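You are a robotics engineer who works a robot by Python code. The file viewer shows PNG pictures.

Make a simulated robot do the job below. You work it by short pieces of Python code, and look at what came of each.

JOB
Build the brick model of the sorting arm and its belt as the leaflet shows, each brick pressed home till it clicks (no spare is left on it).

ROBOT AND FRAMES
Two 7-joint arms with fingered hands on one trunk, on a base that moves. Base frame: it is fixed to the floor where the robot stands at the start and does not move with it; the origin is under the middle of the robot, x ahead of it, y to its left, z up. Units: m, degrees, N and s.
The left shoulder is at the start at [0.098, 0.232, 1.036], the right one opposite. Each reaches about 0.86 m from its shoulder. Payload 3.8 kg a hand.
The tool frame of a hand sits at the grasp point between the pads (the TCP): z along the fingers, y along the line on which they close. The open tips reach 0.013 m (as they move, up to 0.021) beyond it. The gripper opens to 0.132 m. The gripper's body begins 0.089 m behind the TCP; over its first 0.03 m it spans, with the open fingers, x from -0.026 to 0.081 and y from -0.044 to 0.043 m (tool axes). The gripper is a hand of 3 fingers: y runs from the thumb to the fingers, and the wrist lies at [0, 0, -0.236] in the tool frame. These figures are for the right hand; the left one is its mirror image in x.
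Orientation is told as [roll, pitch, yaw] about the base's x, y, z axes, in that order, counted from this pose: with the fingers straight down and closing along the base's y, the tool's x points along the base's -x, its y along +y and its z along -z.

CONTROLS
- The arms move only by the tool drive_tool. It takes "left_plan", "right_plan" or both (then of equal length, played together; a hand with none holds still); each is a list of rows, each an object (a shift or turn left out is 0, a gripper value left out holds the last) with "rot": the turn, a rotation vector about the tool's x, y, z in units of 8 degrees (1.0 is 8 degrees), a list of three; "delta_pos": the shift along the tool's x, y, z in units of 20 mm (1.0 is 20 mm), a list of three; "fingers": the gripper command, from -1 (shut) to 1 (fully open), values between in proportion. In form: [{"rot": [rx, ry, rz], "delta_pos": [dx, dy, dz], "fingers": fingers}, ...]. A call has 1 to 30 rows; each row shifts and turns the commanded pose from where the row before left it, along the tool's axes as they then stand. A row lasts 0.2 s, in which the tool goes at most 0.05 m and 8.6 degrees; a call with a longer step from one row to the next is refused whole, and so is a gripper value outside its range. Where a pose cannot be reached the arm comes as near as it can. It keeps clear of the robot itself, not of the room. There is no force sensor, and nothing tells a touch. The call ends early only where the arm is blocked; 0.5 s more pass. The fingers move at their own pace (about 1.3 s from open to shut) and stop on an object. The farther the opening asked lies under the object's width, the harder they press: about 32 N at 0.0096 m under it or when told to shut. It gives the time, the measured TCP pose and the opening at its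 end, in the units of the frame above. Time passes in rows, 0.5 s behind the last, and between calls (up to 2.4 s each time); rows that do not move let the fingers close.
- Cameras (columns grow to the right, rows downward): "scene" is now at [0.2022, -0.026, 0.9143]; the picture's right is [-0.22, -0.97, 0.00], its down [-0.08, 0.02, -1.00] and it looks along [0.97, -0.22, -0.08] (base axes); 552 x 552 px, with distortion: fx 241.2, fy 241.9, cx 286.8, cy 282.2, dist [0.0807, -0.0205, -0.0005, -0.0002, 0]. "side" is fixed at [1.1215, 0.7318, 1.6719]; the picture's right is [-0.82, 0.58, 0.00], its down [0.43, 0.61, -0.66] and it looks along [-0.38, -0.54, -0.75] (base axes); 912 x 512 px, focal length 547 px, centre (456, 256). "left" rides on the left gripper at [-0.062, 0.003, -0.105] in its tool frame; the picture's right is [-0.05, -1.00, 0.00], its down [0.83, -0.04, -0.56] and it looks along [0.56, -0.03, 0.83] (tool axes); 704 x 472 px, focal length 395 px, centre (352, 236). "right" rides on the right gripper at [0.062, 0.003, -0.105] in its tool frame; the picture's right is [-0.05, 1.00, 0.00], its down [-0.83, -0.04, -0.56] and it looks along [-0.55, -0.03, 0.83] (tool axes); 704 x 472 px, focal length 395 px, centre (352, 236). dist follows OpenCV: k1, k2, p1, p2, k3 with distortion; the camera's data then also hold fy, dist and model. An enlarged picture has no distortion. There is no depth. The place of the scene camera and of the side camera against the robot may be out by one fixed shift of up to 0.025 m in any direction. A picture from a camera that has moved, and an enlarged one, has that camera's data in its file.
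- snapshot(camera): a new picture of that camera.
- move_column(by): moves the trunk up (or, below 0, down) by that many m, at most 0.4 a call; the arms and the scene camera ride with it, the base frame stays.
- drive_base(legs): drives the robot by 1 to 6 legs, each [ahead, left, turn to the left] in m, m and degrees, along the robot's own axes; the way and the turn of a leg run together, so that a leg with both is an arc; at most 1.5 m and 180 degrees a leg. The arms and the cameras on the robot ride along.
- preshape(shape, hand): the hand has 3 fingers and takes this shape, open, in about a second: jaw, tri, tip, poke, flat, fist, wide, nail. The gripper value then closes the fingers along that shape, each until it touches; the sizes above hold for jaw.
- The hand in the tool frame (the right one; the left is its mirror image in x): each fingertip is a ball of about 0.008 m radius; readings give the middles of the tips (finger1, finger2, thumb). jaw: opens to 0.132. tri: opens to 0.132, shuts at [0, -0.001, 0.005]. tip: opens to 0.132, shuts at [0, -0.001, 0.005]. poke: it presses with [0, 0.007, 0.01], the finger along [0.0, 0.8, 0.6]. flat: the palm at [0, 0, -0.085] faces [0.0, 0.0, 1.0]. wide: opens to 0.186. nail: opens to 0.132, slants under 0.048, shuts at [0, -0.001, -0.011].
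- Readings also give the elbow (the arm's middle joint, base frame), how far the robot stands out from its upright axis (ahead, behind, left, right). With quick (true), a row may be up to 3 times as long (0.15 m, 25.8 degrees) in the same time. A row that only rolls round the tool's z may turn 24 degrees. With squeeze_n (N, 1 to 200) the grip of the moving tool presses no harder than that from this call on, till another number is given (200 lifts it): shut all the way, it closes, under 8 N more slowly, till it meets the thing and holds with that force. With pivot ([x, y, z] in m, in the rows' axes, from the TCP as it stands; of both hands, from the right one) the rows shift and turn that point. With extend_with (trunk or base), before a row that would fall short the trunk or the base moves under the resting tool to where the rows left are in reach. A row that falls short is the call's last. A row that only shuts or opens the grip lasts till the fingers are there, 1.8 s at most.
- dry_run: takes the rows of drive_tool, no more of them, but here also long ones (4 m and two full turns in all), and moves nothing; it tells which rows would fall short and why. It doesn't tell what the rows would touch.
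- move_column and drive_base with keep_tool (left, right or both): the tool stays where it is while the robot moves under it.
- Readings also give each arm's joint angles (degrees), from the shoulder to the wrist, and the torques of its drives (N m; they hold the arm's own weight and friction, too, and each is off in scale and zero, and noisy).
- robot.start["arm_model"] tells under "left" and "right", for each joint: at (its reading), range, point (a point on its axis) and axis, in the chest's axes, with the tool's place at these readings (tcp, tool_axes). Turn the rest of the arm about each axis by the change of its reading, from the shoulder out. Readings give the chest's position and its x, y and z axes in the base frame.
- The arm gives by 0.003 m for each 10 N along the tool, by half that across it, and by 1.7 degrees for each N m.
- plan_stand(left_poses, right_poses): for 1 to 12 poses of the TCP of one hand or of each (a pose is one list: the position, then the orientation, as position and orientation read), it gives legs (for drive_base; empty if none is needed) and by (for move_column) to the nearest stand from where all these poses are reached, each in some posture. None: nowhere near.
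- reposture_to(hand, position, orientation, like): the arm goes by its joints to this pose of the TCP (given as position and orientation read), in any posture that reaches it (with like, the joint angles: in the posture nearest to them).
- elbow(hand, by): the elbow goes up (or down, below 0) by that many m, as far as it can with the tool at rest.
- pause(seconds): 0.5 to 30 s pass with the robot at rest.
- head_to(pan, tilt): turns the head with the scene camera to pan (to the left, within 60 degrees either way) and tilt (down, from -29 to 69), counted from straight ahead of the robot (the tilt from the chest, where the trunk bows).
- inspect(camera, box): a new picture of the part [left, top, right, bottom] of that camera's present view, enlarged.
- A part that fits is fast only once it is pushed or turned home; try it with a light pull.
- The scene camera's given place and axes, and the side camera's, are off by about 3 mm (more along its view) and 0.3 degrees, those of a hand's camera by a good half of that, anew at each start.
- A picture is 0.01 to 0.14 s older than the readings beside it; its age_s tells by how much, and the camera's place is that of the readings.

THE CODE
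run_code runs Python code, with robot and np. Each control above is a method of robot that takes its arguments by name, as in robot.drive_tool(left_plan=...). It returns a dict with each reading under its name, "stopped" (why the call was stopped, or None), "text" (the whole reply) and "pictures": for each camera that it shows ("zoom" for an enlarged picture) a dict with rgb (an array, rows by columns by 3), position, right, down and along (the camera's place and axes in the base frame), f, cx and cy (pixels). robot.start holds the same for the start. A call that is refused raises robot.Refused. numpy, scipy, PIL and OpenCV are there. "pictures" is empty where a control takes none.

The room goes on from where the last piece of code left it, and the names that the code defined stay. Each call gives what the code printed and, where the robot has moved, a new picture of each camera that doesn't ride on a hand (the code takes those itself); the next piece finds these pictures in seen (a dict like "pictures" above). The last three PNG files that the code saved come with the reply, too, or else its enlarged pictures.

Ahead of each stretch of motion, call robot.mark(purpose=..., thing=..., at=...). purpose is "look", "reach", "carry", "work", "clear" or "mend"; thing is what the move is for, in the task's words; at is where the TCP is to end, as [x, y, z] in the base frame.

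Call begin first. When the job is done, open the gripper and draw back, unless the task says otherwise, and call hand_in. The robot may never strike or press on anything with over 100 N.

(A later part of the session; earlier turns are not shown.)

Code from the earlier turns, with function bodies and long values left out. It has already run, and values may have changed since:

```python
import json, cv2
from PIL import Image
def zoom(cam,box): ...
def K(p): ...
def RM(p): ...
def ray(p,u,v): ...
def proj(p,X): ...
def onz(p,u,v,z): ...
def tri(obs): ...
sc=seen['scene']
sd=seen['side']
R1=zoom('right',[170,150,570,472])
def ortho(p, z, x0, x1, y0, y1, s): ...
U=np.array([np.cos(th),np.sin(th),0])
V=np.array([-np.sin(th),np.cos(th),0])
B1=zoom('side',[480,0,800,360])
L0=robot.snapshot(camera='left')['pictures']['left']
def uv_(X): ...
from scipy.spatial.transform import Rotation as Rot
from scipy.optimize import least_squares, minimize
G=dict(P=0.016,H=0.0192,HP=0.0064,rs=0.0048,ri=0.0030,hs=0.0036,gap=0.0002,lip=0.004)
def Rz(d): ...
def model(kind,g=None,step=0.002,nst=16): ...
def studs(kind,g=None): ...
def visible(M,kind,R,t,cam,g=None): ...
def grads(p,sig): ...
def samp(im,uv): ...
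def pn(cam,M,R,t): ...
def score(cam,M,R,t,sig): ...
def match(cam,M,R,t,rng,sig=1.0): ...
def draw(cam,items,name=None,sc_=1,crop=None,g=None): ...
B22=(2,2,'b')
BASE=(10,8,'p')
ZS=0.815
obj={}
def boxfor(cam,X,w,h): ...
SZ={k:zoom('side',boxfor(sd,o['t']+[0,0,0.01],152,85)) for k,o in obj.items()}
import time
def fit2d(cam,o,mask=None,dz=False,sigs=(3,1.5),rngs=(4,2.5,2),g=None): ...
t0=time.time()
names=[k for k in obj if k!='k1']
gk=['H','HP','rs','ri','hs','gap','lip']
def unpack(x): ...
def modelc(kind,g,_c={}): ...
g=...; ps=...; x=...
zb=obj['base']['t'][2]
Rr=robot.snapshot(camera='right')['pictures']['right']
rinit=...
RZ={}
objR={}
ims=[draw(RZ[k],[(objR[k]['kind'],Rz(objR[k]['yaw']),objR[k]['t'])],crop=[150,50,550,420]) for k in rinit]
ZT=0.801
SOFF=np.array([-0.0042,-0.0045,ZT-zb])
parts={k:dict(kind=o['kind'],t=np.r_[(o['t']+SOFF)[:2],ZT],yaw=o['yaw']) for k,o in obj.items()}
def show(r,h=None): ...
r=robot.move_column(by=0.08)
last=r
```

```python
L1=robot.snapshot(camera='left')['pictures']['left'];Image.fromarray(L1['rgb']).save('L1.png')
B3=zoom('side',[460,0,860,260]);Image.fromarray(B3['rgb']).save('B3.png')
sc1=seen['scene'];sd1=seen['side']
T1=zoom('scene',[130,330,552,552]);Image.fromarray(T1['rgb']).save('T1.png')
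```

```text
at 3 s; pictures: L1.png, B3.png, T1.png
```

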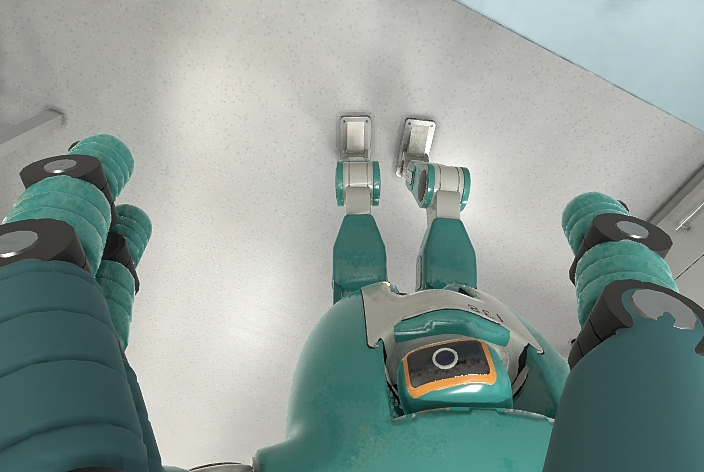

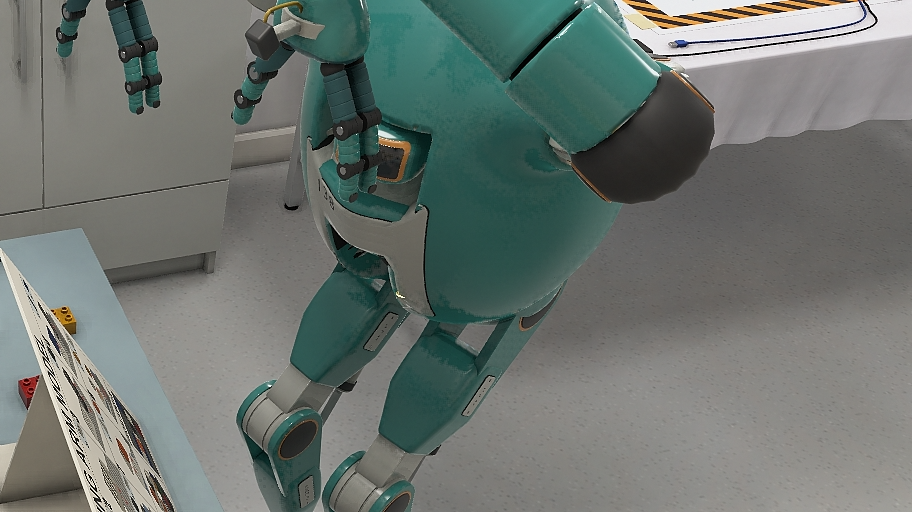

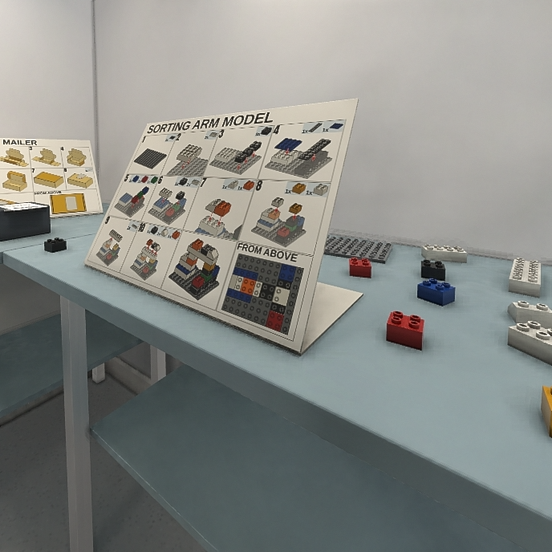

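```python
def chest(r): return np.array(r['chest axes'],float).T,np.array(r['chest position'],float)
C0=chest(robot.start);C1=chest(last)
def corr(p): q=dict(p);q['position']=np.array(p['position'])+SOFF;return q
sil=[(corr(B1),C0,[(441,150),(446,185),(462,205),(530,253),(560,257),(600,245),(630,218),(662,85),(640,40),(600,8),(445,110)]),
 (L0,C0,[(289,410),(299,365),(320,330),(360,302),(420,295),(470,305),(520,330),(560,368)]),
 (corr(B3),C1,[(306,80),(302,130),(307,190),(322,235),(345,268),(400,300),(440,320),(490,320),(540,300),(590,258),(618,215)]),
 (L1,C1,[(288,410),(296,360),(318,322),(360,288),(450,286),(490,298),(530,324),(562,362)])]
rays=[]
for p,(Rc,tc),pts in sil:
    for uv in pts: rays.append((Rc.T@(p['position']-tc),Rc.T@ray(p,*uv)))
def ef(x):
    c=np.array([x[0],0,x[1]]);S=np.diag(1/x[2:5])@Rot.from_euler('y',x[5]).as_matrix().T;o=[]
    for a,d in rays:
        a=S@(a-c);d=S@d;d/=np.linalg.norm(d);o.append((np.linalg.norm(np.cross(a,d))-1)*0.25)
    return np.r_[o,x[5]*0.02,(x[0]+0.0)*0.05]
s=least_squares(ef,[0,-0.05,0.22,0.22,0.3,0]);EL=s.x;print(EL.round(3),np.round(s.fun,3))
ph,tt=np.meshgrid(np.linspace(0,2*np.pi,60),np.linspace(0,np.pi,80))
BODY=(np.c_[(np.sin(tt)*np.cos(ph)).ravel(),(np.sin(tt)*np.sin(ph)).ravel(),np.cos(tt).ravel()]*EL[2:5])@Rot.from_euler('y',EL[5]).as_matrix().T+[EL[0],0,EL[1]]
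for nm,(Rc,tc) in(('0',C0),('1',C1)):
    W_=BODY@Rc.T+tc
    print(nm,'zmin',W_[:,2].min(),'xmin',W_[:,0].min())
    for z in (0.78,0.8,0.85,0.9,0.95,1.0,1.05,1.1,1.2):
        m=abs(W_[:,2]-z)<0.01
        if m.any(): print(z,W_[m,0].max().round(3),W_[m,1].max().round(3),[round((W_[m,0]*np.cos(a)+W_[m,1]*np.sin(a)).max(),3) for a in np.radians([20,35,50])])
print('knee',tri([(corr(B3),298,440),(L1,420,183)]))
print('chin',tri([(corr(B3),400,296),(L1,381,285)]),tri([(corr(B3),427,208),(L1,368,346)]),tri([(corr(B3),432,134),(L1,393,418)]))
print('shelf FL',tri([(sc,199,437),(sc1,196,472)]))
```

```text
[-0.001 -0.191  0.19   0.204  0.265 -0.046] [-0.002  0.01   0.     0.002  0.006  0.002 -0.008 -0.004  0.001  0.003
 -0.011 -0.007  0.002  0.007  0.004 -0.009 -0.01  -0.006 -0.006  0.011
  0.005  0.005  0.006  0.003 -0.013 -0.002  0.001  0.001  0.002  0.003
 -0.01   0.001  0.004  0.006 -0.007  0.     0.003  0.    -0.001 -0.   ]
0 zmin 0.6122383851061519 xmin -0.2581920334774544
0.78 0.126 0.194 [np.float64(0.129), np.float64(0.139), np.float64(0.151)]
0.8 0.134 0.198 [np.float64(0.137), np.float64(0.146), np.float64(0.158)]
0.85 0.151 0.203 [np.float64(0.154), np.float64(0.16), np.float64(0.17)]
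0.9 0.159 0.202 [np.float64(0.161), np.float64(0.167), np.float64(0.174)]
0.95 0.16 0.193 [np.float64(0.162), np.float64(0.166), np.float64(0.172)]
1.0 0.151 0.174 [np.float64(0.154), np.float64(0.157), np.float64(0.16)]
1.05 0.132 0.142 [np.float64(0.133), np.float64(0.135), np.float64(0.136)]
1.1 0.086 0.084 [np.float64(0.086), np.float64(0.086), np.float64(0.084)]
1 zmin 0.6720135400335072 xmin -0.24471630612442621
0.78 0.093 0.171 [np.float64(0.1), np.float64(0.109), np.float64(0.124)]
0.8 0.109 0.18 [np.float64(0.111), np.float64(0.123), np.float64(0.136)]
0.85 0.132 0.195 [np.float64(0.138), np.float64(0.144), np.float64(0.155)]
0.9 0.148 0.203 [np.float64(0.152), np.float64(0.16), np.float64(0.17)]
0.95 0.156 0.204 [np.float64(0.159), np.float64(0.165), np.float64(0.175)]
1.0 0.157 0.198 [np.float64(0.16), np.float64(0.166), np.float64(0.174)]
1.05 0.151 0.183 [np.float64(0.155), np.float64(0.159), np.float64(0.165)]
1.1 0.134 0.157 [np.float64(0.138), np.float64(0.141), np.float64(0.145)]
knee (array([ 0.0902151 , -0.04262635,  0.43778016]), [np.float64(0.0003872769008303445), np.float64(0.00038727690083032243)])
chin (array([0.09460418, 0.06809242, 0.79762313]), [np.float64(0.0038267155094183943), np.float64(0.0038267155094181466)]) (array([0.14467052, 0.09869526, 0.96235655]), [np.float64(0.0006261689378955002), np.float64(0.0006261689378955981)]) (array([0.14697457, 0.07918444, 1.04655986]), [np.float64(0.0005213425653683493), np.float64(0.0005213425653683529)])
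shelf FL (array([0.72127123, 0.48366188, 0.45261824]), [np.float64(0.00018721505854707375), np.float64(0.000187215058547104)])
at 3 s; pictures: none, as the robot has not moved
```

```python
AM=robot.start['arm_model']
def rodr(a,t):
    Kx=np.array([[0,-a[2],a[1]],[a[2],0,-a[0]],[-a[1],a[0],0]]);return np.eye(3)+np.sin(t)*Kx+(1-np.cos(t))*Kx@Kx
ARM={h:dict(at=np.array(m['at']),rng=np.array(m['range']),pt=np.array(m['point']),ax=np.array(m['axis'])/np.linalg.norm(m['axis'],axis=1)[:,None],tcp=np.array(m['tcp']),R=np.array(m['tool_axes']).T) for h,m in AM.items()}
def fk(h,q,C):
    m=ARM[h];R,t=C;R=R.copy();t=t.copy();pts=[];axs=[]
    for i in range(7):
        pts.append(R@m['pt'][i]+t);axs.append(R@m['ax'][i])
        Ri=rodr(m['ax'][i],np.radians(q[i]-m['at'][i]));t=t+R@(m['pt'][i]-Ri@m['pt'][i]);R=R@Ri
    return R@m['tcp']+t,R@m['R'],np.array(pts),np.array(axs)
R0_=np.diag([-1.,1,-1])
def ori2R(o): return Rot.from_euler('xyz',o,degrees=True).as_matrix()@R0_
def R2ori(R): return Rot.from_matrix(R@R0_).as_euler('xyz',degrees=True)
for h in('left','right'):
    p,R,pts,_=fk(h,last[h+'_joint angles'],C1);print(p.round(4),last[h+'_position'],R2ori(R).round(1),pts[3].round(3),last[h+'_elbow'])
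def swivel(h,pts):
    s,e,w=pts[1],pts[3],pts[5];a=(w-s)/np.linalg.norm(w-s)
    up=np.array([0,0,1.])-a*a[2];up/=np.linalg.norm(up);out=np.cross(up,a)*(1 if h=='left' else -1)
    return np.degrees(np.arctan2((e-s)@up,(e-s)@out))
def jac(p,pts,axs): return np.vstack([np.cross(axs,p-pts).T,axs.T])
def ik(h,p,R,C,sw,q0=None):
    m=ARM[h];q0=m['at'] if q0 is None else np.array(q0)
    def f(q):
        pp,RR,pts,_=fk(h,q,C)
        return np.r_[(pp-p)*1000,Rot.from_matrix(RR@R.T).as_rotvec()*200,((swivel(h,pts)-sw+180)%360-180)*0.3]
    s=least_squares(f,np.clip(q0,m['rng'][:,0]+1,m['rng'][:,1]-1),bounds=(m['rng'][:,0],m['rng'][:,1]),max_nfev=40)
    return s.x,np.linalg.norm(s.fun[:6]),s.fun[6]/0.3
def W(u,v,z): return u*U+v*V+np.array([0,0,z])
# leaflet as a cloud of points
LTR=np.array([0.6715,0.009,1.0767])+SOFF*[1,1,0.6];LTL=np.array([0.8283,0.403,1.0788])+SOFF*[1,1,0.6]
print(uv_(LTR),uv_(LTL))
a_,b_=np.meshgrid(np.linspace(0,1,44),np.linspace(0,1,20))
LEAF=(LTR+a_.reshape(-1,1)*(LTL-LTR))+b_.reshape(-1,1)*(-0.132*U+[0,0,-0.27])
def segd(a,b,Pn):
    t=np.clip((Pn-a)@(b-a)/((b-a)@(b-a)),0,1);return np.linalg.norm(Pn-a-t[:,None]*(b-a),axis=1).min()
def clear(h,q,C):
    p,R,pts,_=fk(h,q,C)
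    sx=1 if h=='right' else -1
    return min(segd(pts[1],pts[2],LEAF)-0.06,segd(pts[2],pts[3],LEAF)-0.062,segd(pts[3],pts[4],LEAF)-0.06,segd(pts[4],pts[5],LEAF)-0.052,
      segd(pts[5],p-0.1*R[:,2],LEAF)-0.05,segd(p-0.1*R[:,2],p,LEAF)-0.05,segd(p+R@[sx*0.062,0,-0.105],p-0.13*R[:,2],LEAF)-0.025)
def standC(cu,cv,phi,top):
    Rb=Rz(phi-20);b,x,z=(13,0.008,1.18) if top else (23.5,0.0315,1.104)
    return Rb@Rot.from_euler('y',b,degrees=True).as_matrix(),W(cu,cv,0)+Rb@[x,0,z]
print([swivel(h,fk(h,last[h+'_joint angles'],C1)[2]) for h in('left','right')])
def site(i,j,z,b=None):
    b=b or parts['base'];Rb=Rz(b['yaw']-180);return b['t']+Rb@[(i-4.5)*0.016,(j-3.5)*0.016,z]
def ev(h,C,targets,sws=(-30,0,30,60)):
    for nm,p,yaw in targets:
        o=[];q=None
        for sw in sws:
            q,e,ds=ik(h,p,ori2R([0,0,yaw]),C,sw,q);o.append('%3d:e%.0f ds%.0f c%.0f'%(sw,e,ds,clear(h,q,C)*1000))
        pts=fk(h,q,C)[2];print('%-7s d=%.3f'%(nm,np.linalg.norm(pts[5]-pts[1])),' | '.join(o),q.round(0))
TR=[('w45',site(1.5,4.5,0.03),-14),('k67',site(7.5,6.5,0.03),-14),('top',site(5,3.5,0.17),76)]+[(k,parts[k]['t']+[0,0,0.025],-10) for k in('wB','k1','k2','yellow')]
TL=[('bp',site(1.5,3.5,0.04),-14),('green',site(7.5,3.5,0.06),-14),('top',site(5,3.5,0.17),-104)]+[(k,parts[k]['t']+[0,0,0.025],-40) for k in('bp','s2','wC','green','o2','k5')]
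for st in [(0.27,0.27,25,0),(0.31,0.27,20,1)]:
    print('R',st);ev('right',standC(*st),TR)
for st in [(0.27,0.30,-25,0),(0.31,0.30,-20,1)]:
    print('L',st);ev('left',standC(*st),TL)
```

```text
[0.4206 0.1304 1.1476] [0.421, 0.1301, 1.1487] [-0.   0.1  0. ] [0.338 0.381 1.244] [0.3354, 0.38, 1.2461]
[ 0.3963 -0.1895  1.0793] [0.3965, -0.1885, 1.0789] [0.  0.2 0. ] [ 0.319 -0.443  1.177] [0.3172, -0.4418, 1.1765]
[0.626 0.232 1.071] [0.638 0.656 1.073]
[np.float64(-5.617584150985262), np.float64(-13.229862838918546)]
R (0.27, 0.27, 25, 0)
w45     d=0.549 -30:e0 ds-0 c63 |   0:e0 ds-0 c74 |  30:e0 ds-0 c80 |  60:e0 ds-0 c81 [ 133.   39. -139.   67.  143.  -55.  -44.]
k67     d=0.545 -30:e0 ds0 c100 |   0:e0 ds-0 c111 |  30:e0 ds-0 c112 |  60:e0 ds0 c105 [ 132.   49. -142.   69.  142.  -54.  -54.]
top     d=0.519 -30:e0 ds4 c94 |   0:e0 ds-0 c118 |  30:e0 ds0 c138 |  60:e0 ds0 c148 [ 152.   49. -146.   78.  147.  -64. -138.]
wB      d=0.509 -30:e0 ds-0 c148 |   0:e0 ds-0 c159 |  30:e0 ds-0 c156 |  60:e0 ds-4 c147 [ 135.   65. -147.   81.  134.  -50.  -62.]
k1      d=0.249 -30:e17 ds87 c176 |   0:e15 ds61 c177 |  30:e14 ds35 c178 |  60:e13 ds10 c180 [ 46. 147. -92. 144. 100. -21. -74.]
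k2      d=0.495 -30:e0 ds0 c183 |   0:e0 ds0 c183 |  30:e0 ds0 c173 |  60:e1 ds-18 c178 [ 137.   95. -147.   86.  117.  -57.  -76.]
yellow  d=0.249 -30:e84 ds57 c152 |   0:e84 ds27 c152 |  30:e84 ds-3 c152 |  60:e84 ds-33 c152 [-66.  97.  58. 144.  96. -63. -34.]
R (0.31, 0.27, 20, 1)
w45     d=0.573 -30:e0 ds0 c64 |   0:e0 ds0 c89 |  30:e0 ds0 c106 |  60:e0 ds-0 c113 [ 113.   24. -134.   57.  142.  -52.  -44.]
k67     d=0.566 -30:e0 ds0 c109 |   0:e0 ds0 c131 |  30:e0 ds-0 c141 |  60:e0 ds-0 c140 [ 111.   35. -136.   60.  141.  -51.  -53.]
top     d=0.522 -30:e0 ds-0 c118 |   0:e0 ds-0 c158 |  30:e0 ds-0 c184 |  60:e0 ds0 c196 [ 132.   39. -137.   77.  143.  -56. -134.]
wB      d=0.526 -30:e0 ds0 c170 |   0:e0 ds0 c186 |  30:e0 ds-0 c191 |  60:e0 ds-0 c184 [ 113.   51. -140.   76.  135.  -43.  -61.]
k1      d=0.249 -30:e3 ds57 c219 |   0:e1 ds27 c219 |  30:e0 ds-0 c219 |  60:e1 ds-4 c217 [  68.  129. -119.  144.   57.  -35.  -40.]
k2      d=0.502 -30:e0 ds0 c221 |   0:e0 ds-0 c221 |  30:e0 ds-0 c217 |  60:e0 ds-1 c218 [ 113.   75. -147.   84.  130.  -40.  -79.]
yellow  d=0.249 -30:e72 ds-0 c148 |   0:e72 ds-16 c150 |  30:e72 ds-33 c153 |  60:e73 ds-54 c155 [-14.  78. -10. 144.  69. -76. -32.]
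L (0.27, 0.3, -25, 0)
bp      d=0.466 -30:e0 ds0 c-54 |   0:e0 ds-0 c-41 |  30:e0 ds-0 c36 |  60:e0 ds-7 c75 [ 142.   66. -147.   94.  -53.   48.  -33.]
green   d=0.504 -30:e0 ds0 c-60 |   0:e0 ds0 c-30 |  30:e0 ds-0 c33 |  60:e0 ds0 c76 [ 141.   51. -146.   83.  -40.   51.  -34.]
top     d=0.494 -30:e0 ds6 c-44 |   0:e0 ds0 c8 |  30:e0 ds-0 c72 |  60:e0 ds-7 c106 [ 155.   60. -147.   86.  -41.   64. -127.]
bp      d=0.450 -30:e0 ds-0 c-59 |   0:e0 ds-0 c-45 |  30:e0 ds0 c41 |  60:e0 ds-16 c69 [ 140.   86. -147.   98.  -66.   52.  -65.]
s2      d=0.474 -30:e0 ds0 c-45 |   0:e0 ds0 c-7 |  30:e0 ds-0 c43 |  60:e1 ds-21 c63 [ 140.   97. -147.   92.  -67.   57.  -79.]
wC      d=0.322 -30:e2 ds52 c19 |   0:e1 ds23 c20 |  30:e0 ds-5 c22 |  60:e0 ds0 c43 [ -3. 140.  -9. 129. -66.  33. -52.]
green   d=0.383 -30:e1 ds17 c19 |   0:e0 ds0 c20 |  30:e0 ds0 c34 |  60:e0 ds0 c51 [ 23. 132. -47. 115. -55.  38. -89.]
o2      d=0.318 -30:e10 ds91 c48 |   0:e7 ds64 c49 |  30:e5 ds37 c49 |  60:e2 ds12 c49 [  49.  147.  -99.  130.  -53.   23. -119.]
k5      d=0.326 -30:e12 ds118 c98 |   0:e12 ds88 c98 |  30:e12 ds59 c98 |  60:e12 ds29 c98 [  42.  147. -116.  128.  -13.   16. -172.]
L (0.31, 0.3, -20, 1)
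bp      d=0.484 -30:e0 ds0 c-55 |   0:e0 ds-0 c10 |  30:e0 ds-0 c82 |  60:e0 ds-0 c125 [ 120.   50. -142.   89.  -51.   38.  -32.]
green   d=0.521 -30:e0 ds0 c-40 |   0:e0 ds0 c23 |  30:e0 ds0 c82 |  60:e0 ds-0 c121 [ 120.   38. -138.   77.  -43.   46.  -31.]
top     d=0.494 -30:e0 ds0 c-7 |   0:e0 ds-0 c61 |  30:e0 ds0 c122 |  60:e0 ds0 c159 [ 135.   48. -143.   86.  -39.   52. -126.]
bp      d=0.464 -30:e0 ds0 c-56 |   0:e0 ds0 c-4 |  30:e0 ds0 c80 |  60:e0 ds-1 c125 [ 118.   65. -147.   95.  -58.   35.  -66.]
s2      d=0.482 -30:e0 ds0 c-23 |   0:e0 ds0 c17 |  30:e0 ds-0 c78 |  60:e0 ds-3 c123 [ 115.   76. -147.   90.  -56.   39.  -81.]
wC      d=0.330 -30:e0 ds0 c-27 |   0:e0 ds0 c-8 |  30:e0 ds0 c44 |  60:e0 ds-11 c51 [ 120.   80. -147.  127. -102.   37.  -25.]
green   d=0.392 -30:e0 ds0 c21 |   0:e0 ds-0 c32 |  30:e0 ds0 c49 |  60:e1 ds-18 c58 [ 118.  104. -147.  113.  -89.   44.  -68.]
o2      d=0.320 -30:e2 ds59 c48 |   0:e1 ds30 c48 |  30:e0 ds0 c49 |  60:e0 ds0 c49 [  62.  131. -114.  129.  -97.   28.  -81.]
k5      d=0.326 -30:e0 ds-0 c97 |   0:e0 ds-0 c97 |  30:e0 ds-18 c97 |  60:e1 ds-48 c97 [ -66.   44.   44.  128. -108.   71. -107.]
at 3 s; pictures: none, as the robot has not moved
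```

```python
robot.mark(purpose='reach',thing='white 2x4 brick',at=[0.396,-0.189,1.15])
r=robot.move_column(by=0.072);last=r
show(r);print(r['chest axes'],r['stands out'])
C2=chest(r);W_=BODY@C2[0].T+C2[1]
print('zmin',W_[:,2].min(),'xmin',W_[:,0].min())
for z in (0.76,0.78,0.8,0.82,0.85,0.9,0.95,1.0,1.05,1.1,1.2):
    m=abs(W_[:,2]-z)<0.01
    if m.any(): print(z,W_[m,0].max().round(3),W_[m,1].max().round(3),[round((W_[m,0]*np.cos(a)+W_[m,1]*np.sin(a)).max(),3) for a in np.radians([20,35,50])])
for h in('left','right'):
    pts=fk(h,last[h+'_joint angles'],C2)[2];print(pts[1],swivel(h,pts))
L2=robot.snapshot(camera='left')['pictures']['left'];Image.fromarray(L2['rgb']).save('L2.png')
B4=zoom('side',[460,0,860,300]);Image.fromarray(B4['rgb']).save('B4.png')
```

```text
clock 4.4
stopped None
left_position [0.4201, 0.1304, 1.2178]
left_orientation [-0.2, 0.2, 0.1]
left_width 0.1319
left_fingertips [[-0.0124, 0.074, 0.0052], [0.0122, 0.0739, 0.0053], [0.0002, -0.0751, 0.0035]]
left_joint angles [110.1, 54.0, -55.8, 90.6, -68.3, 114.9, -21.0]
left_elbow [0.2994, 0.367, 1.3195]
right_position [0.3989, -0.1899, 1.1501]
right_orientation [0.2, 0.6, 0.0]
right_width 0.1319
right_fingertips [[0.0133, 0.0733, 0.0053], [-0.0118, 0.0743, 0.0052], [-0.0002, -0.0749, 0.0044]]
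right_joint angles [92.5, 62.1, -44.6, 106.4, 107.6, -115.1, -19.6]
right_elbow [0.283, -0.4311, 1.2519]
robot x, y, heading [0.0016, 0.001, -0.0]
chest position [-0.0126, -0.0007, 1.1815]
trunk travel left (down, up) [-0.477, 0.005]
[[0.9895, 0.0, -0.1446], [0.0, 1.0, 0.0001], [0.1446, -0.0001, 0.9895]] [0.509, 0.28, 0.441, 0.505]
zmin 0.7281602515989563 xmin -0.23188858063583728
0.76 0.05 0.107 [np.float64(0.055), np.float64(0.058), np.float64(0.07)]
0.78 0.069 0.127 [np.float64(0.074), np.float64(0.083), np.float64(0.09)]
0.8 0.087 0.145 [np.float64(0.092), np.float64(0.095), np.float64(0.108)]
0.82 0.098 0.158 [np.float64(0.102), np.float64(0.112), np.float64(0.123)]
0.85 0.117 0.175 [np.float64(0.119), np.float64(0.126), np.float64(0.139)]
0.9 0.135 0.192 [np.float64(0.139), np.float64(0.147), np.float64(0.157)]
0.95 0.146 0.201 [np.float64(0.15), np.float64(0.157), np.float64(0.168)]
1.0 0.15 0.203 [np.float64(0.153), np.float64(0.161), np.float64(0.172)]
1.05 0.148 0.2 [np.float64(0.152), np.float64(0.159), np.float64(0.169)]
1.1 0.14 0.189 [np.float64(0.143), np.float64(0.15), np.float64(0.159)]
1.2 0.092 0.133 [np.float64(0.094), np.float64(0.104), np.float64(0.11)]
[0.02996027 0.23411817 1.20177977] -5.93874581771078
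[ 0.03034216 -0.23733991  1.19573578] -13.171048501786926
at 4 s; pictures: scene, side, L2.png, B4.png
```

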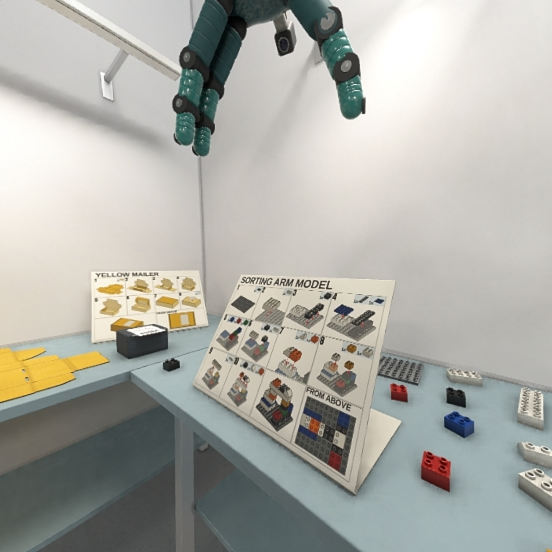

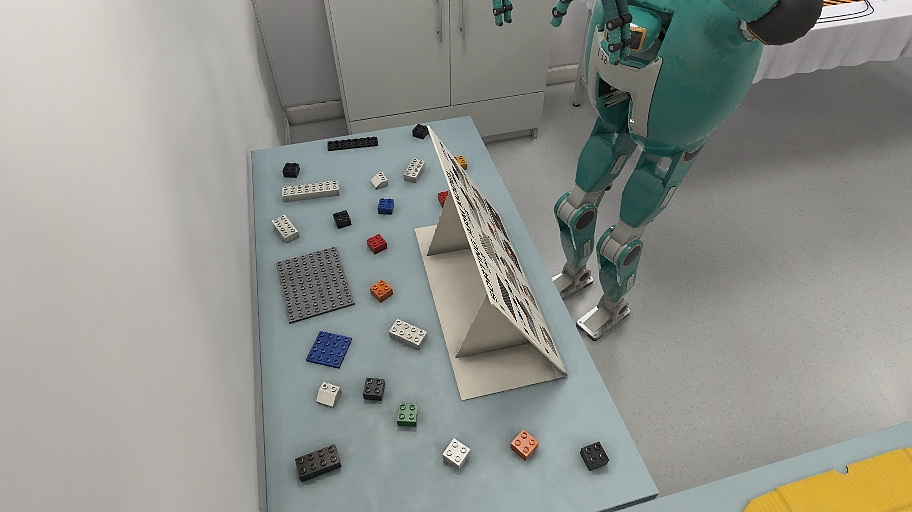

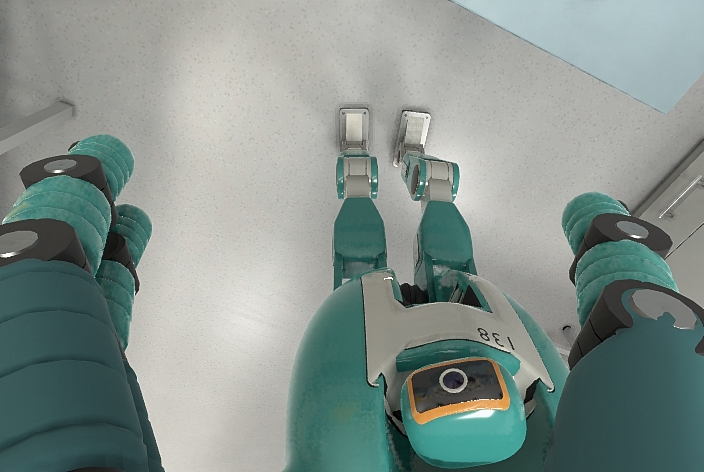

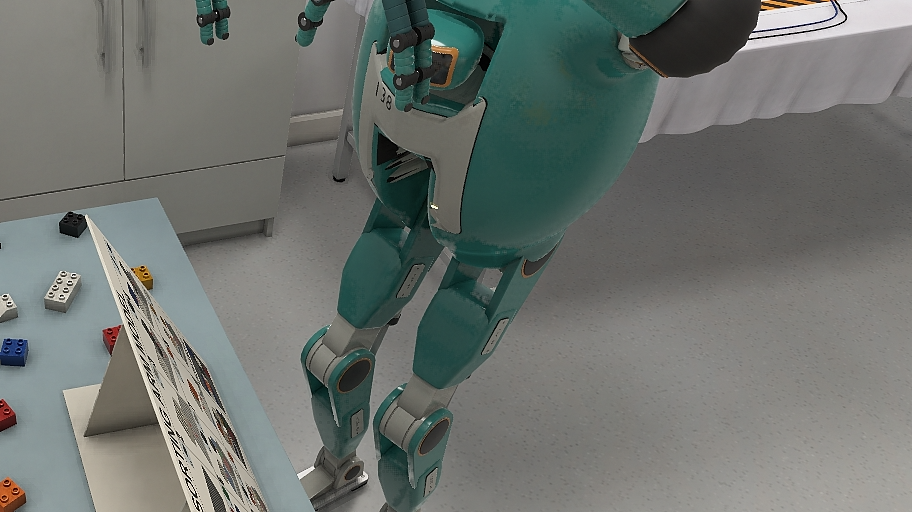

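```python
for p in [(450,0),(560,55),(668,111)]: print('edge',uv_(onz(L2,*p,ZT)))
print('chin',tri([(corr(B4),434,208),(L2,388,270)])[0],tri([(corr(B4),459,233),(L2,361,274)])[0],tri([(corr(B4),485,99),(L2,369,384)])[0],tri([(corr(B4),433,160),(L2,401,306)])[0])
print('knee',tri([(corr(B4),354,375),(L2,414,182)])[0])
def standC(cu,cv,phi):
    Rb=Rz(phi-20);return Rb@C2[0],W(cu,cv,0)+Rb@(C2[1]-[0.0016,0.001,0])
TR=[('w45',site(1.5,4.5,0.03),-14),('w45h',site(1.5,4.5,0.08),-14),('k67',site(7.5,6.5,0.03),-14),('top',site(5,3.5,0.17),76)]+[(k,parts[k]['t']+[0,0,0.025],-10) for k in('wB','k1','k2','kp','blue','s1')]+[('k1h',parts['k1']['t']+[0,0,0.08],-60)]
TL=[('bp',site(1.5,3.5,0.04),-14),('green',site(7.5,3.5,0.06),-14),('blue',site(7.5,6.5,0.06),-14),('top',site(5,3.5,0.17),-104)]+[(k,parts[k]['t']+[0,0,0.025],-40) for k in('bp','s2','wC','o1','green','w22','o2','k5','red','blue')]
print('R0');ev('right',standC(0.29,0.31,0),[('wA',parts['wA']['t']+[0,0,0.025],-53),('yellow',parts['yellow']['t']+[0,0,0.025],-17)])
for st in [(0.295,0.31,27)]:
    print('R',st);ev('right',standC(*st),TR)
for st in [(0.295,0.31,-25)]:
    print('L',st);ev('left',standC(*st),TL,sws=(0,20,40,60))
```

```text
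edge [0.425 0.177 0.801]
edge [0.428 0.023 0.801]
edge [ 0.429 -0.152  0.801]
chin [0.13595003 0.06633021 0.89464444] [0.10207228 0.09895711 0.8592773 ] [0.13478495 0.09739285 1.0736363 ] [0.14641199 0.05522943 0.9708753 ]
knee [ 0.05561857 -0.04802937  0.43051001]
R0
wA      d=0.339 -30:e0 ds0 c128 |   0:e0 ds-0 c128 |  30:e0 ds0 c128 |  60:e0 ds-2 c128 [ 119.   59. -147.  125.   81.  -29.   23.]
yellow  d=0.249 -30:e4 ds-3 c134 |   0:e6 ds-11 c134 |  30:e7 ds14 c134 |  60:e6 ds-7 c134 [ 113.   65. -147.  144.   51.  -40.   13.]
R (0.295, 0.31, 27)
w45     d=0.561 -30:e0 ds0 c47 |   0:e0 ds0 c75 |  30:e0 ds-0 c98 |  60:e0 ds-0 c111 [ 107.   35. -136.   63.  140.  -49.  -46.]
w45h    d=0.552 -30:e0 ds-0 c54 |   0:e0 ds-0 c91 |  30:e0 ds-0 c119 |  60:e0 ds0 c135 [ 113.   38. -137.   66.  141.  -52.  -46.]
k67     d=0.561 -30:e0 ds-0 c85 |   0:e0 ds0 c109 |  30:e0 ds-0 c123 |  60:e0 ds0 c127 [ 104.   45. -137.   62.  140.  -49.  -57.]
top     d=0.512 -30:e0 ds0 c98 |   0:e0 ds0 c140 |  30:e0 ds0 c170 |  60:e0 ds0 c187 [ 127.   49. -143.   80.  142.  -55. -138.]
wB      d=0.530 -30:e0 ds0 c143 |   0:e0 ds-0 c160 |  30:e0 ds0 c167 |  60:e0 ds-0 c164 [ 105.   61. -141.   74.  135.  -43.  -67.]
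k1      d=0.286 -30:e3 ds67 c203 |   0:e2 ds38 c203 |  30:e0 ds9 c203 |  60:e0 ds0 c202 [  64.  134. -125.  136.   68.  -29.  -54.]
k2      d=0.523 -30:e0 ds-0 c198 |   0:e0 ds0 c206 |  30:e0 ds0 c201 |  60:e0 ds-0 c199 [ 102.   83. -146.   77.  134.  -42.  -88.]
kp      d=0.416 -30:e3 ds66 c207 |   0:e2 ds37 c206 |  30:e0 ds8 c206 |  60:e0 ds0 c220 [-10. 119. -37. 107. 115. -32. -78.]
blue    d=0.322 -30:e0 ds0 c68 |   0:e0 ds0 c68 |  30:e0 ds0 c68 |  60:e0 ds-9 c68 [ 115.   77. -147.  129.   75.  -36.   -4.]
s1      d=0.323 -30:e0 ds0 c141 |   0:e0 ds0 c141 |  30:e0 ds-0 c141 |  60:e0 ds-17 c141 [ 112.   99. -147.  129.   75.  -43.  -25.]
k1h     d=0.265 -30:e5 ds74 c202 |   0:e3 ds46 c202 |  30:e1 ds17 c202 |  60:e0 ds0 c203 [  50.  143. -107.  141.   87.  -29.  -18.]
L (0.295, 0.31, -25)
bp      d=0.504   0:e0 ds0 c9 |  20:e0 ds-0 c59 |  40:e0 ds-0 c99 |  60:e0 ds0 c126 [ 112.   52. -142.   83.  -48.   41.  -36.]
green   d=0.542   0:e0 ds0 c22 |  20:e0 ds-0 c62 |  40:e0 ds0 c96 |  60:e0 ds-0 c119 [ 112.   40. -137.   70.  -41.   49.  -35.]
blue    d=0.582   0:e0 ds-0 c23 |  20:e0 ds0 c53 |  40:e0 ds-0 c78 |  60:e0 ds0 c96 [ 106.   37. -136.   53.  -36.   57.  -45.]
top     d=0.514   0:e0 ds0 c63 |  20:e0 ds-0 c107 |  40:e0 ds0 c141 |  60:e0 ds0 c165 [ 127.   49. -143.   80.  -38.   55. -128.]
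bp      d=0.484   0:e0 ds0 c-4 |  20:e0 ds-0 c53 |  40:e0 ds0 c100 |  60:e0 ds-0 c128 [ 110.   66. -146.   89.  -53.   37.  -70.]
s2      d=0.500   0:e0 ds-0 c18 |  20:e0 ds-0 c56 |  40:e0 ds0 c97 |  60:e0 ds-0 c125 [ 107.   76. -147.   84.  -50.   39.  -85.]
wC      d=0.349   0:e0 ds0 c-11 |  20:e0 ds0 c32 |  40:e0 ds0 c47 |  60:e0 ds-10 c50 [ 115.   80. -147.  123.  -97.   36.  -29.]
o1      d=0.395   0:e0 ds0 c-6 |  20:e0 ds-0 c63 |  40:e0 ds0 c83 |  60:e0 ds-0 c83 [ 118.   55. -147.  112.  -77.   29.  -27.]
green   d=0.407   0:e0 ds0 c32 |  20:e0 ds0 c42 |  40:e0 ds-0 c55 |  60:e0 ds-15 c58 [ 111.  103. -147.  109.  -85.   42.  -69.]
w22     d=0.392   0:e2 ds32 c56 |  20:e1 ds13 c56 |  40:e0 ds-0 c57 |  60:e0 ds0 c57 [  9. 119. -58. 113. -71.  30. -87.]
o2      d=0.327   0:e1 ds29 c48 |  20:e0 ds9 c49 |  40:e0 ds0 c49 |  60:e0 ds-0 c49 [  59.  130. -116.  128.  -96.   28.  -78.]
k5      d=0.327   0:e2 ds59 c96 |  20:e1 ds39 c96 |  40:e1 ds19 c97 |  60:e0 ds0 c97 [  72.  147. -139.  128.  -97.   28.  -98.]
red     d=0.441   0:e0 ds0 c6 |  20:e0 ds-0 c62 |  40:e0 ds0 c75 |  60:e0 ds-0 c74 [ 118.   37. -138.  101.  -63.   32.  -25.]
blue    d=0.485   0:e0 ds-0 c9 |  20:e0 ds-0 c51 |  40:e0 ds0 c53 |  60:e0 ds-0 c53 [ 118.   21. -133.   89.  -53.   37.  -22.]
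at 4 s; pictures: none, as the robot has not moved
```

```python
def basepose(r=None):
    b=(r or last)['robot x, y, heading'];return np.array([b[0],b[1],0.]),b[2]
def leg_to(cu,cv,phi):
    p,hd=basepose();d=Rz(hd).T@(W(cu,cv,0)-p);dth=phi-20-hd
    v=Rz(-dth/2)@d/np.sinc(np.radians(dth)/2/np.pi)
    return [round(float(v[0]),4),round(float(v[1]),4),round(float(dth),2)]
def where():
    p,hd=basepose();print('stand u,v,phi',uv_(p)[:2],round(hd+20,1))
lg=leg_to(0.285,0.31,0);print(lg)
robot.mark(purpose='reach',thing='white 2x4 brick',at=[0.69,-0.13,1.15])
r=robot.drive_base(legs=[lg]);last=r;show(r);where()
Image.fromarray(robot.snapshot(camera='right')['pictures']['right']['rgb']).save('r.png')
Image.fromarray(robot.snapshot(camera='left')['pictures']['left']['rgb']).save('l.png')
```

```text
[0.3348, 0.2558, -20.0]
clock 7.7
stopped None
left_position [0.8076, 0.1709, 1.2204]
left_orientation [-0.1, -0.1, -19.9]
left_width 0.1319
left_fingertips [[-0.0124, 0.074, 0.0052], [0.0122, 0.0739, 0.0053], [0.0002, -0.0751, 0.0035]]
left_joint angles [110.4, 54.0, -55.7, 90.6, -68.3, 115.0, -21.0]
left_elbow [0.7753, 0.4356, 1.3187]
right_position [0.6762, -0.1219, 1.1517]
right_orientation [0.2, 0.2, -20.2]
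right_width 0.1319
right_fingertips [[0.0133, 0.0733, 0.0053], [-0.0118, 0.0743, 0.0052], [-0.0002, -0.0749, 0.0044]]
right_joint angles [92.7, 62.3, -44.4, 106.7, 107.7, -115.1, -19.4]
right_elbow [0.4816, -0.3106, 1.2521]
robot x, y, heading [0.3683, 0.1924, -20.1]
chest position [0.3583, 0.1966, 1.1789]
trunk travel left (down, up) [-0.477, 0.004]
stand u,v,phi [0.28  0.307] -0.1
at 8 s; pictures: scene, side, r.png, l.png
```

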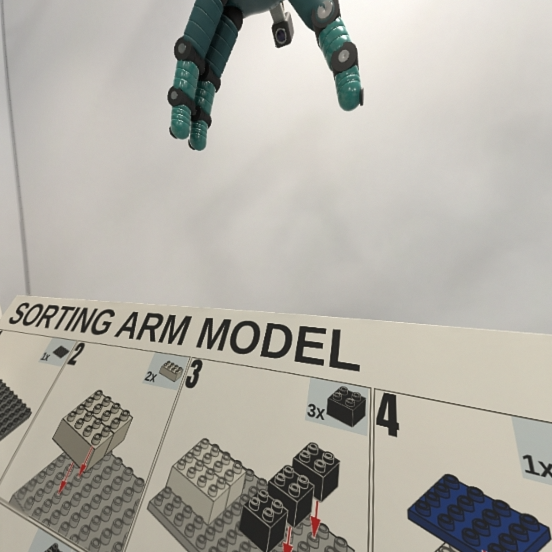

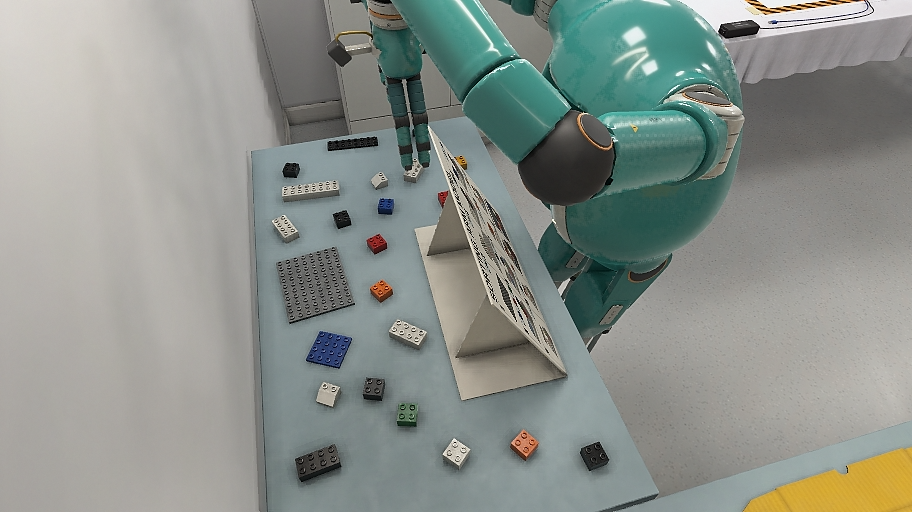

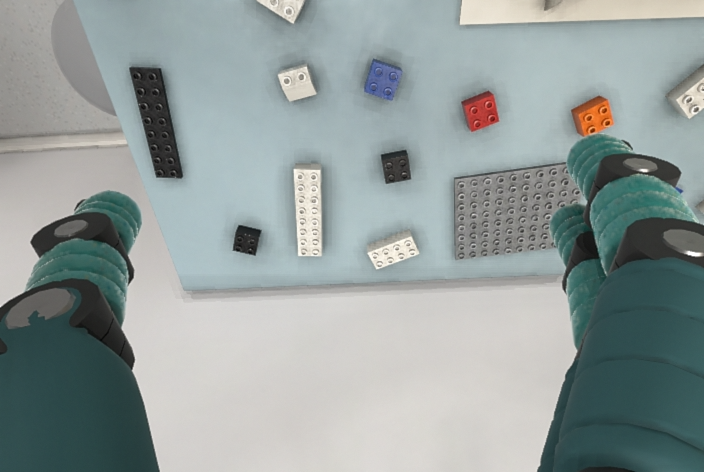

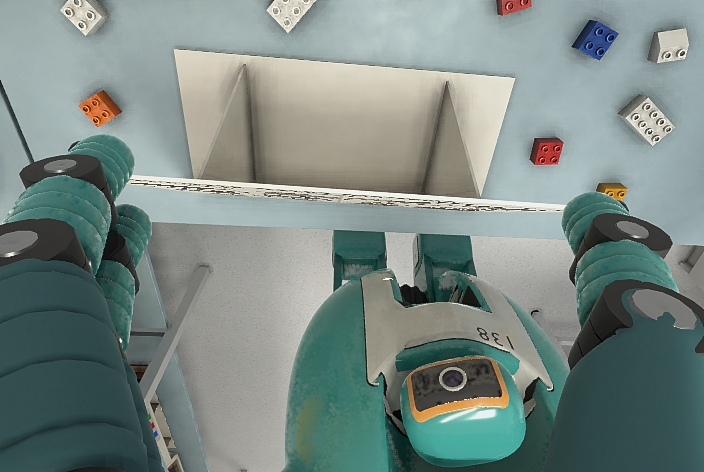

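```python
CAL={'left':np.zeros(6),'right':np.zeros(6),'side':np.r_[SOFF*1000,0,0,0]}   # mm, deg; hand cameras: in camera axes
def fix(p,cam,c=None):
    c=CAL[cam] if c is None else c
    q={k:v for k,v in p.items()};R=RM(p).T
    u_,_,vt=np.linalg.svd(R);R=u_@vt
    q['position']=np.array(p['position'])+(c[:3]*1e-3 if cam=='side' else R@c[:3]*1e-3)
    R=R@Rot.from_rotvec(np.radians(c[3:])).as_matrix()
    q['right'],q['down'],q['along']=R.T;q['raw']={k:p[k] for k in('position','right','down','along','f','cx','cy')};q['cam']=cam
    return q
def snap(cam): return fix(robot.snapshot(camera=cam)['pictures'][cam],cam)
def corners(kind):
    nx,ny,ty=kind;h=G['HP'] if ty=='p' else G['H']
    return np.array([[a*nx*.008,b*ny*.008,z] for a in(-1,1) for b in(-1,1) for z in(0,h+0.004)])
def zoom_on(full,X,margin=1.25):
    uv=proj(full,X);H_,W_=full['rgb'].shape[:2];lo=uv.min(0);hi=uv.max(0);c=(lo+hi)/2
    w=max((hi-lo)[0]*margin,(hi-lo)[1]*margin*W_/H_,W_/6+1);w=min(w,W_);h=w*H_/W_
    l=np.clip(c[0]-w/2,0,W_-w);t=np.clip(c[1]-h/2,0,H_-h)
    return fix(zoom(full['cam'],[int(l),int(t),int(l+w),int(t+h)]),full['cam'])
def handmask(p):
    if '_m' not in p:
        hsv=cv2.cvtColor(cv2.GaussianBlur(p['rgb'],(0,0),1.5),cv2.COLOR_RGB2HSV)
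        m=((hsv[...,0]>=76)&(hsv[...,0]<=100)&(hsv[...,1]>100)&(hsv[...,2]>40)).astype(np.uint8)
        m=cv2.morphologyEx(m,cv2.MORPH_OPEN,np.ones((9,9),np.uint8));m=cv2.morphologyEx(m,cv2.MORPH_CLOSE,np.ones((25,25),np.uint8))
        p['_m']=cv2.dilate(m,np.ones((11,11),np.uint8))
    return p['_m']
def free(p,X):
    uv=proj(p,X);H_,W_=p['rgb'].shape[:2]
    ins=(uv[:,0]>3)&(uv[:,0]<W_-3)&(uv[:,1]>3)&(uv[:,1]<H_-3)&((X-p['position'])@p['along']>0.02)
    ui=np.clip(uv,0,[W_-1,H_-1]).astype(int)
    return ins&(handmask(p)[ui[:,1],ui[:,0]]==0)
OBS=[]  # (camera name, view id, raw camera, part, pixel corners)
def look_part(full,k,dz=True,keep=True,sigs=(4,2),extra=None):
    o=parts[k];X=corners(o['kind'])@Rz(o['yaw']).T+o['t'];z=zoom_on(full,X)
    mk=(lambda X:free(z,X)) if extra is None else (lambda X:free(z,X)&extra(z,X))
    f=fit2d(z,o,mask=mk,sigs=sigs)
    if dz: f=fit2d(z,f,mask=mk,dz=True,sigs=())
    f['pic']=z
    if keep and dz and f['frac']>0.8 and f['rms']<0.7: OBS.append((full['cam'],last['clock'],z['raw'],k,proj(z,corners(o['kind'])@Rz(f['yaw']).T+f['t'])))
    return f
for k in obj:
    if k!='k5': OBS.append(('side',0,{a:SZ[k][a] for a in('position','right','down','along','f','cx','cy')},k,proj(SZ[k],corners(obj[k]['kind'])@Rz(obj[k]['yaw']).T+obj[k]['t'])))
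for k in objR:
    if k!='k3': OBS.append(('right',0,{a:RZ[k][a] for a in('position','right','down','along','f','cx','cy')},k,proj(RZ[k],corners(objR[k]['kind'])@Rz(objR[k]['yaw']).T+objR[k]['t'])))
fr=snap('right');fl=snap('left');ims=[]
for full,ks in((fr,['kp','s1','blue','red','k3','k2','w82','wB','base']),(fl,['o2','blue','s1','wA','red2'])):
    for k in ks:
        f=look_part(full,k);print(full['cam'],k,((f['t']-parts[k]['t'])*1000).round(1),round(f['yaw']-parts[k]['yaw'],2),round(f['rms'],2),round(f['frac'],2))
        ims.append(cv2.resize(draw(f['pic'],[(f['kind'],Rz(f['yaw']),f['t'])]),(400,268),interpolation=cv2.INTER_AREA))
ims+=[ims[0]*0]*2
Image.fromarray(np.vstack([np.hstack(ims[i:i+4]) for i in range(0,16,4)])).save('cal.png')
```

```text
right kp [-3.9 -1.1 -0.7] -0.22 0.27 0.98
right s1 [-3.7 -0.9  0.7] -0.05 0.26 0.93
right blue [-4.  -1.3  1.3] -0.06 0.39 0.98
right red [-3.1 -1.4 -0.9] 0.07 0.25 1.0
right k3 [-2.8 -1.9 -2. ] -0.12 0.25 0.96
right k2 [-2.8 -3.  -2.5] -0.51 0.27 0.99
right w82 [-4.  -1.7  0.1] -0.26 0.25 0.98
right wB [-3.5 -2.3 -0.3] -0.07 0.25 0.96
right base [-3.4 -1.8  0.1] -0.17 0.25 0.98
left o2 [-1.9 -0.4 -0.1] -0.07 0.25 1.0
left blue [0.  0.8 0.7] 0.3 0.61 0.58
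left s1 [-1.5 -1.3 -0.8] 0.01 0.27 0.93
left wA [-1.  -0.5  0.2] -0.04 0.25 0.95
left red2 [-1.9 -2.3 -2. ] -0.14 0.25 0.99
at 8 s; pictures: cal.png
```

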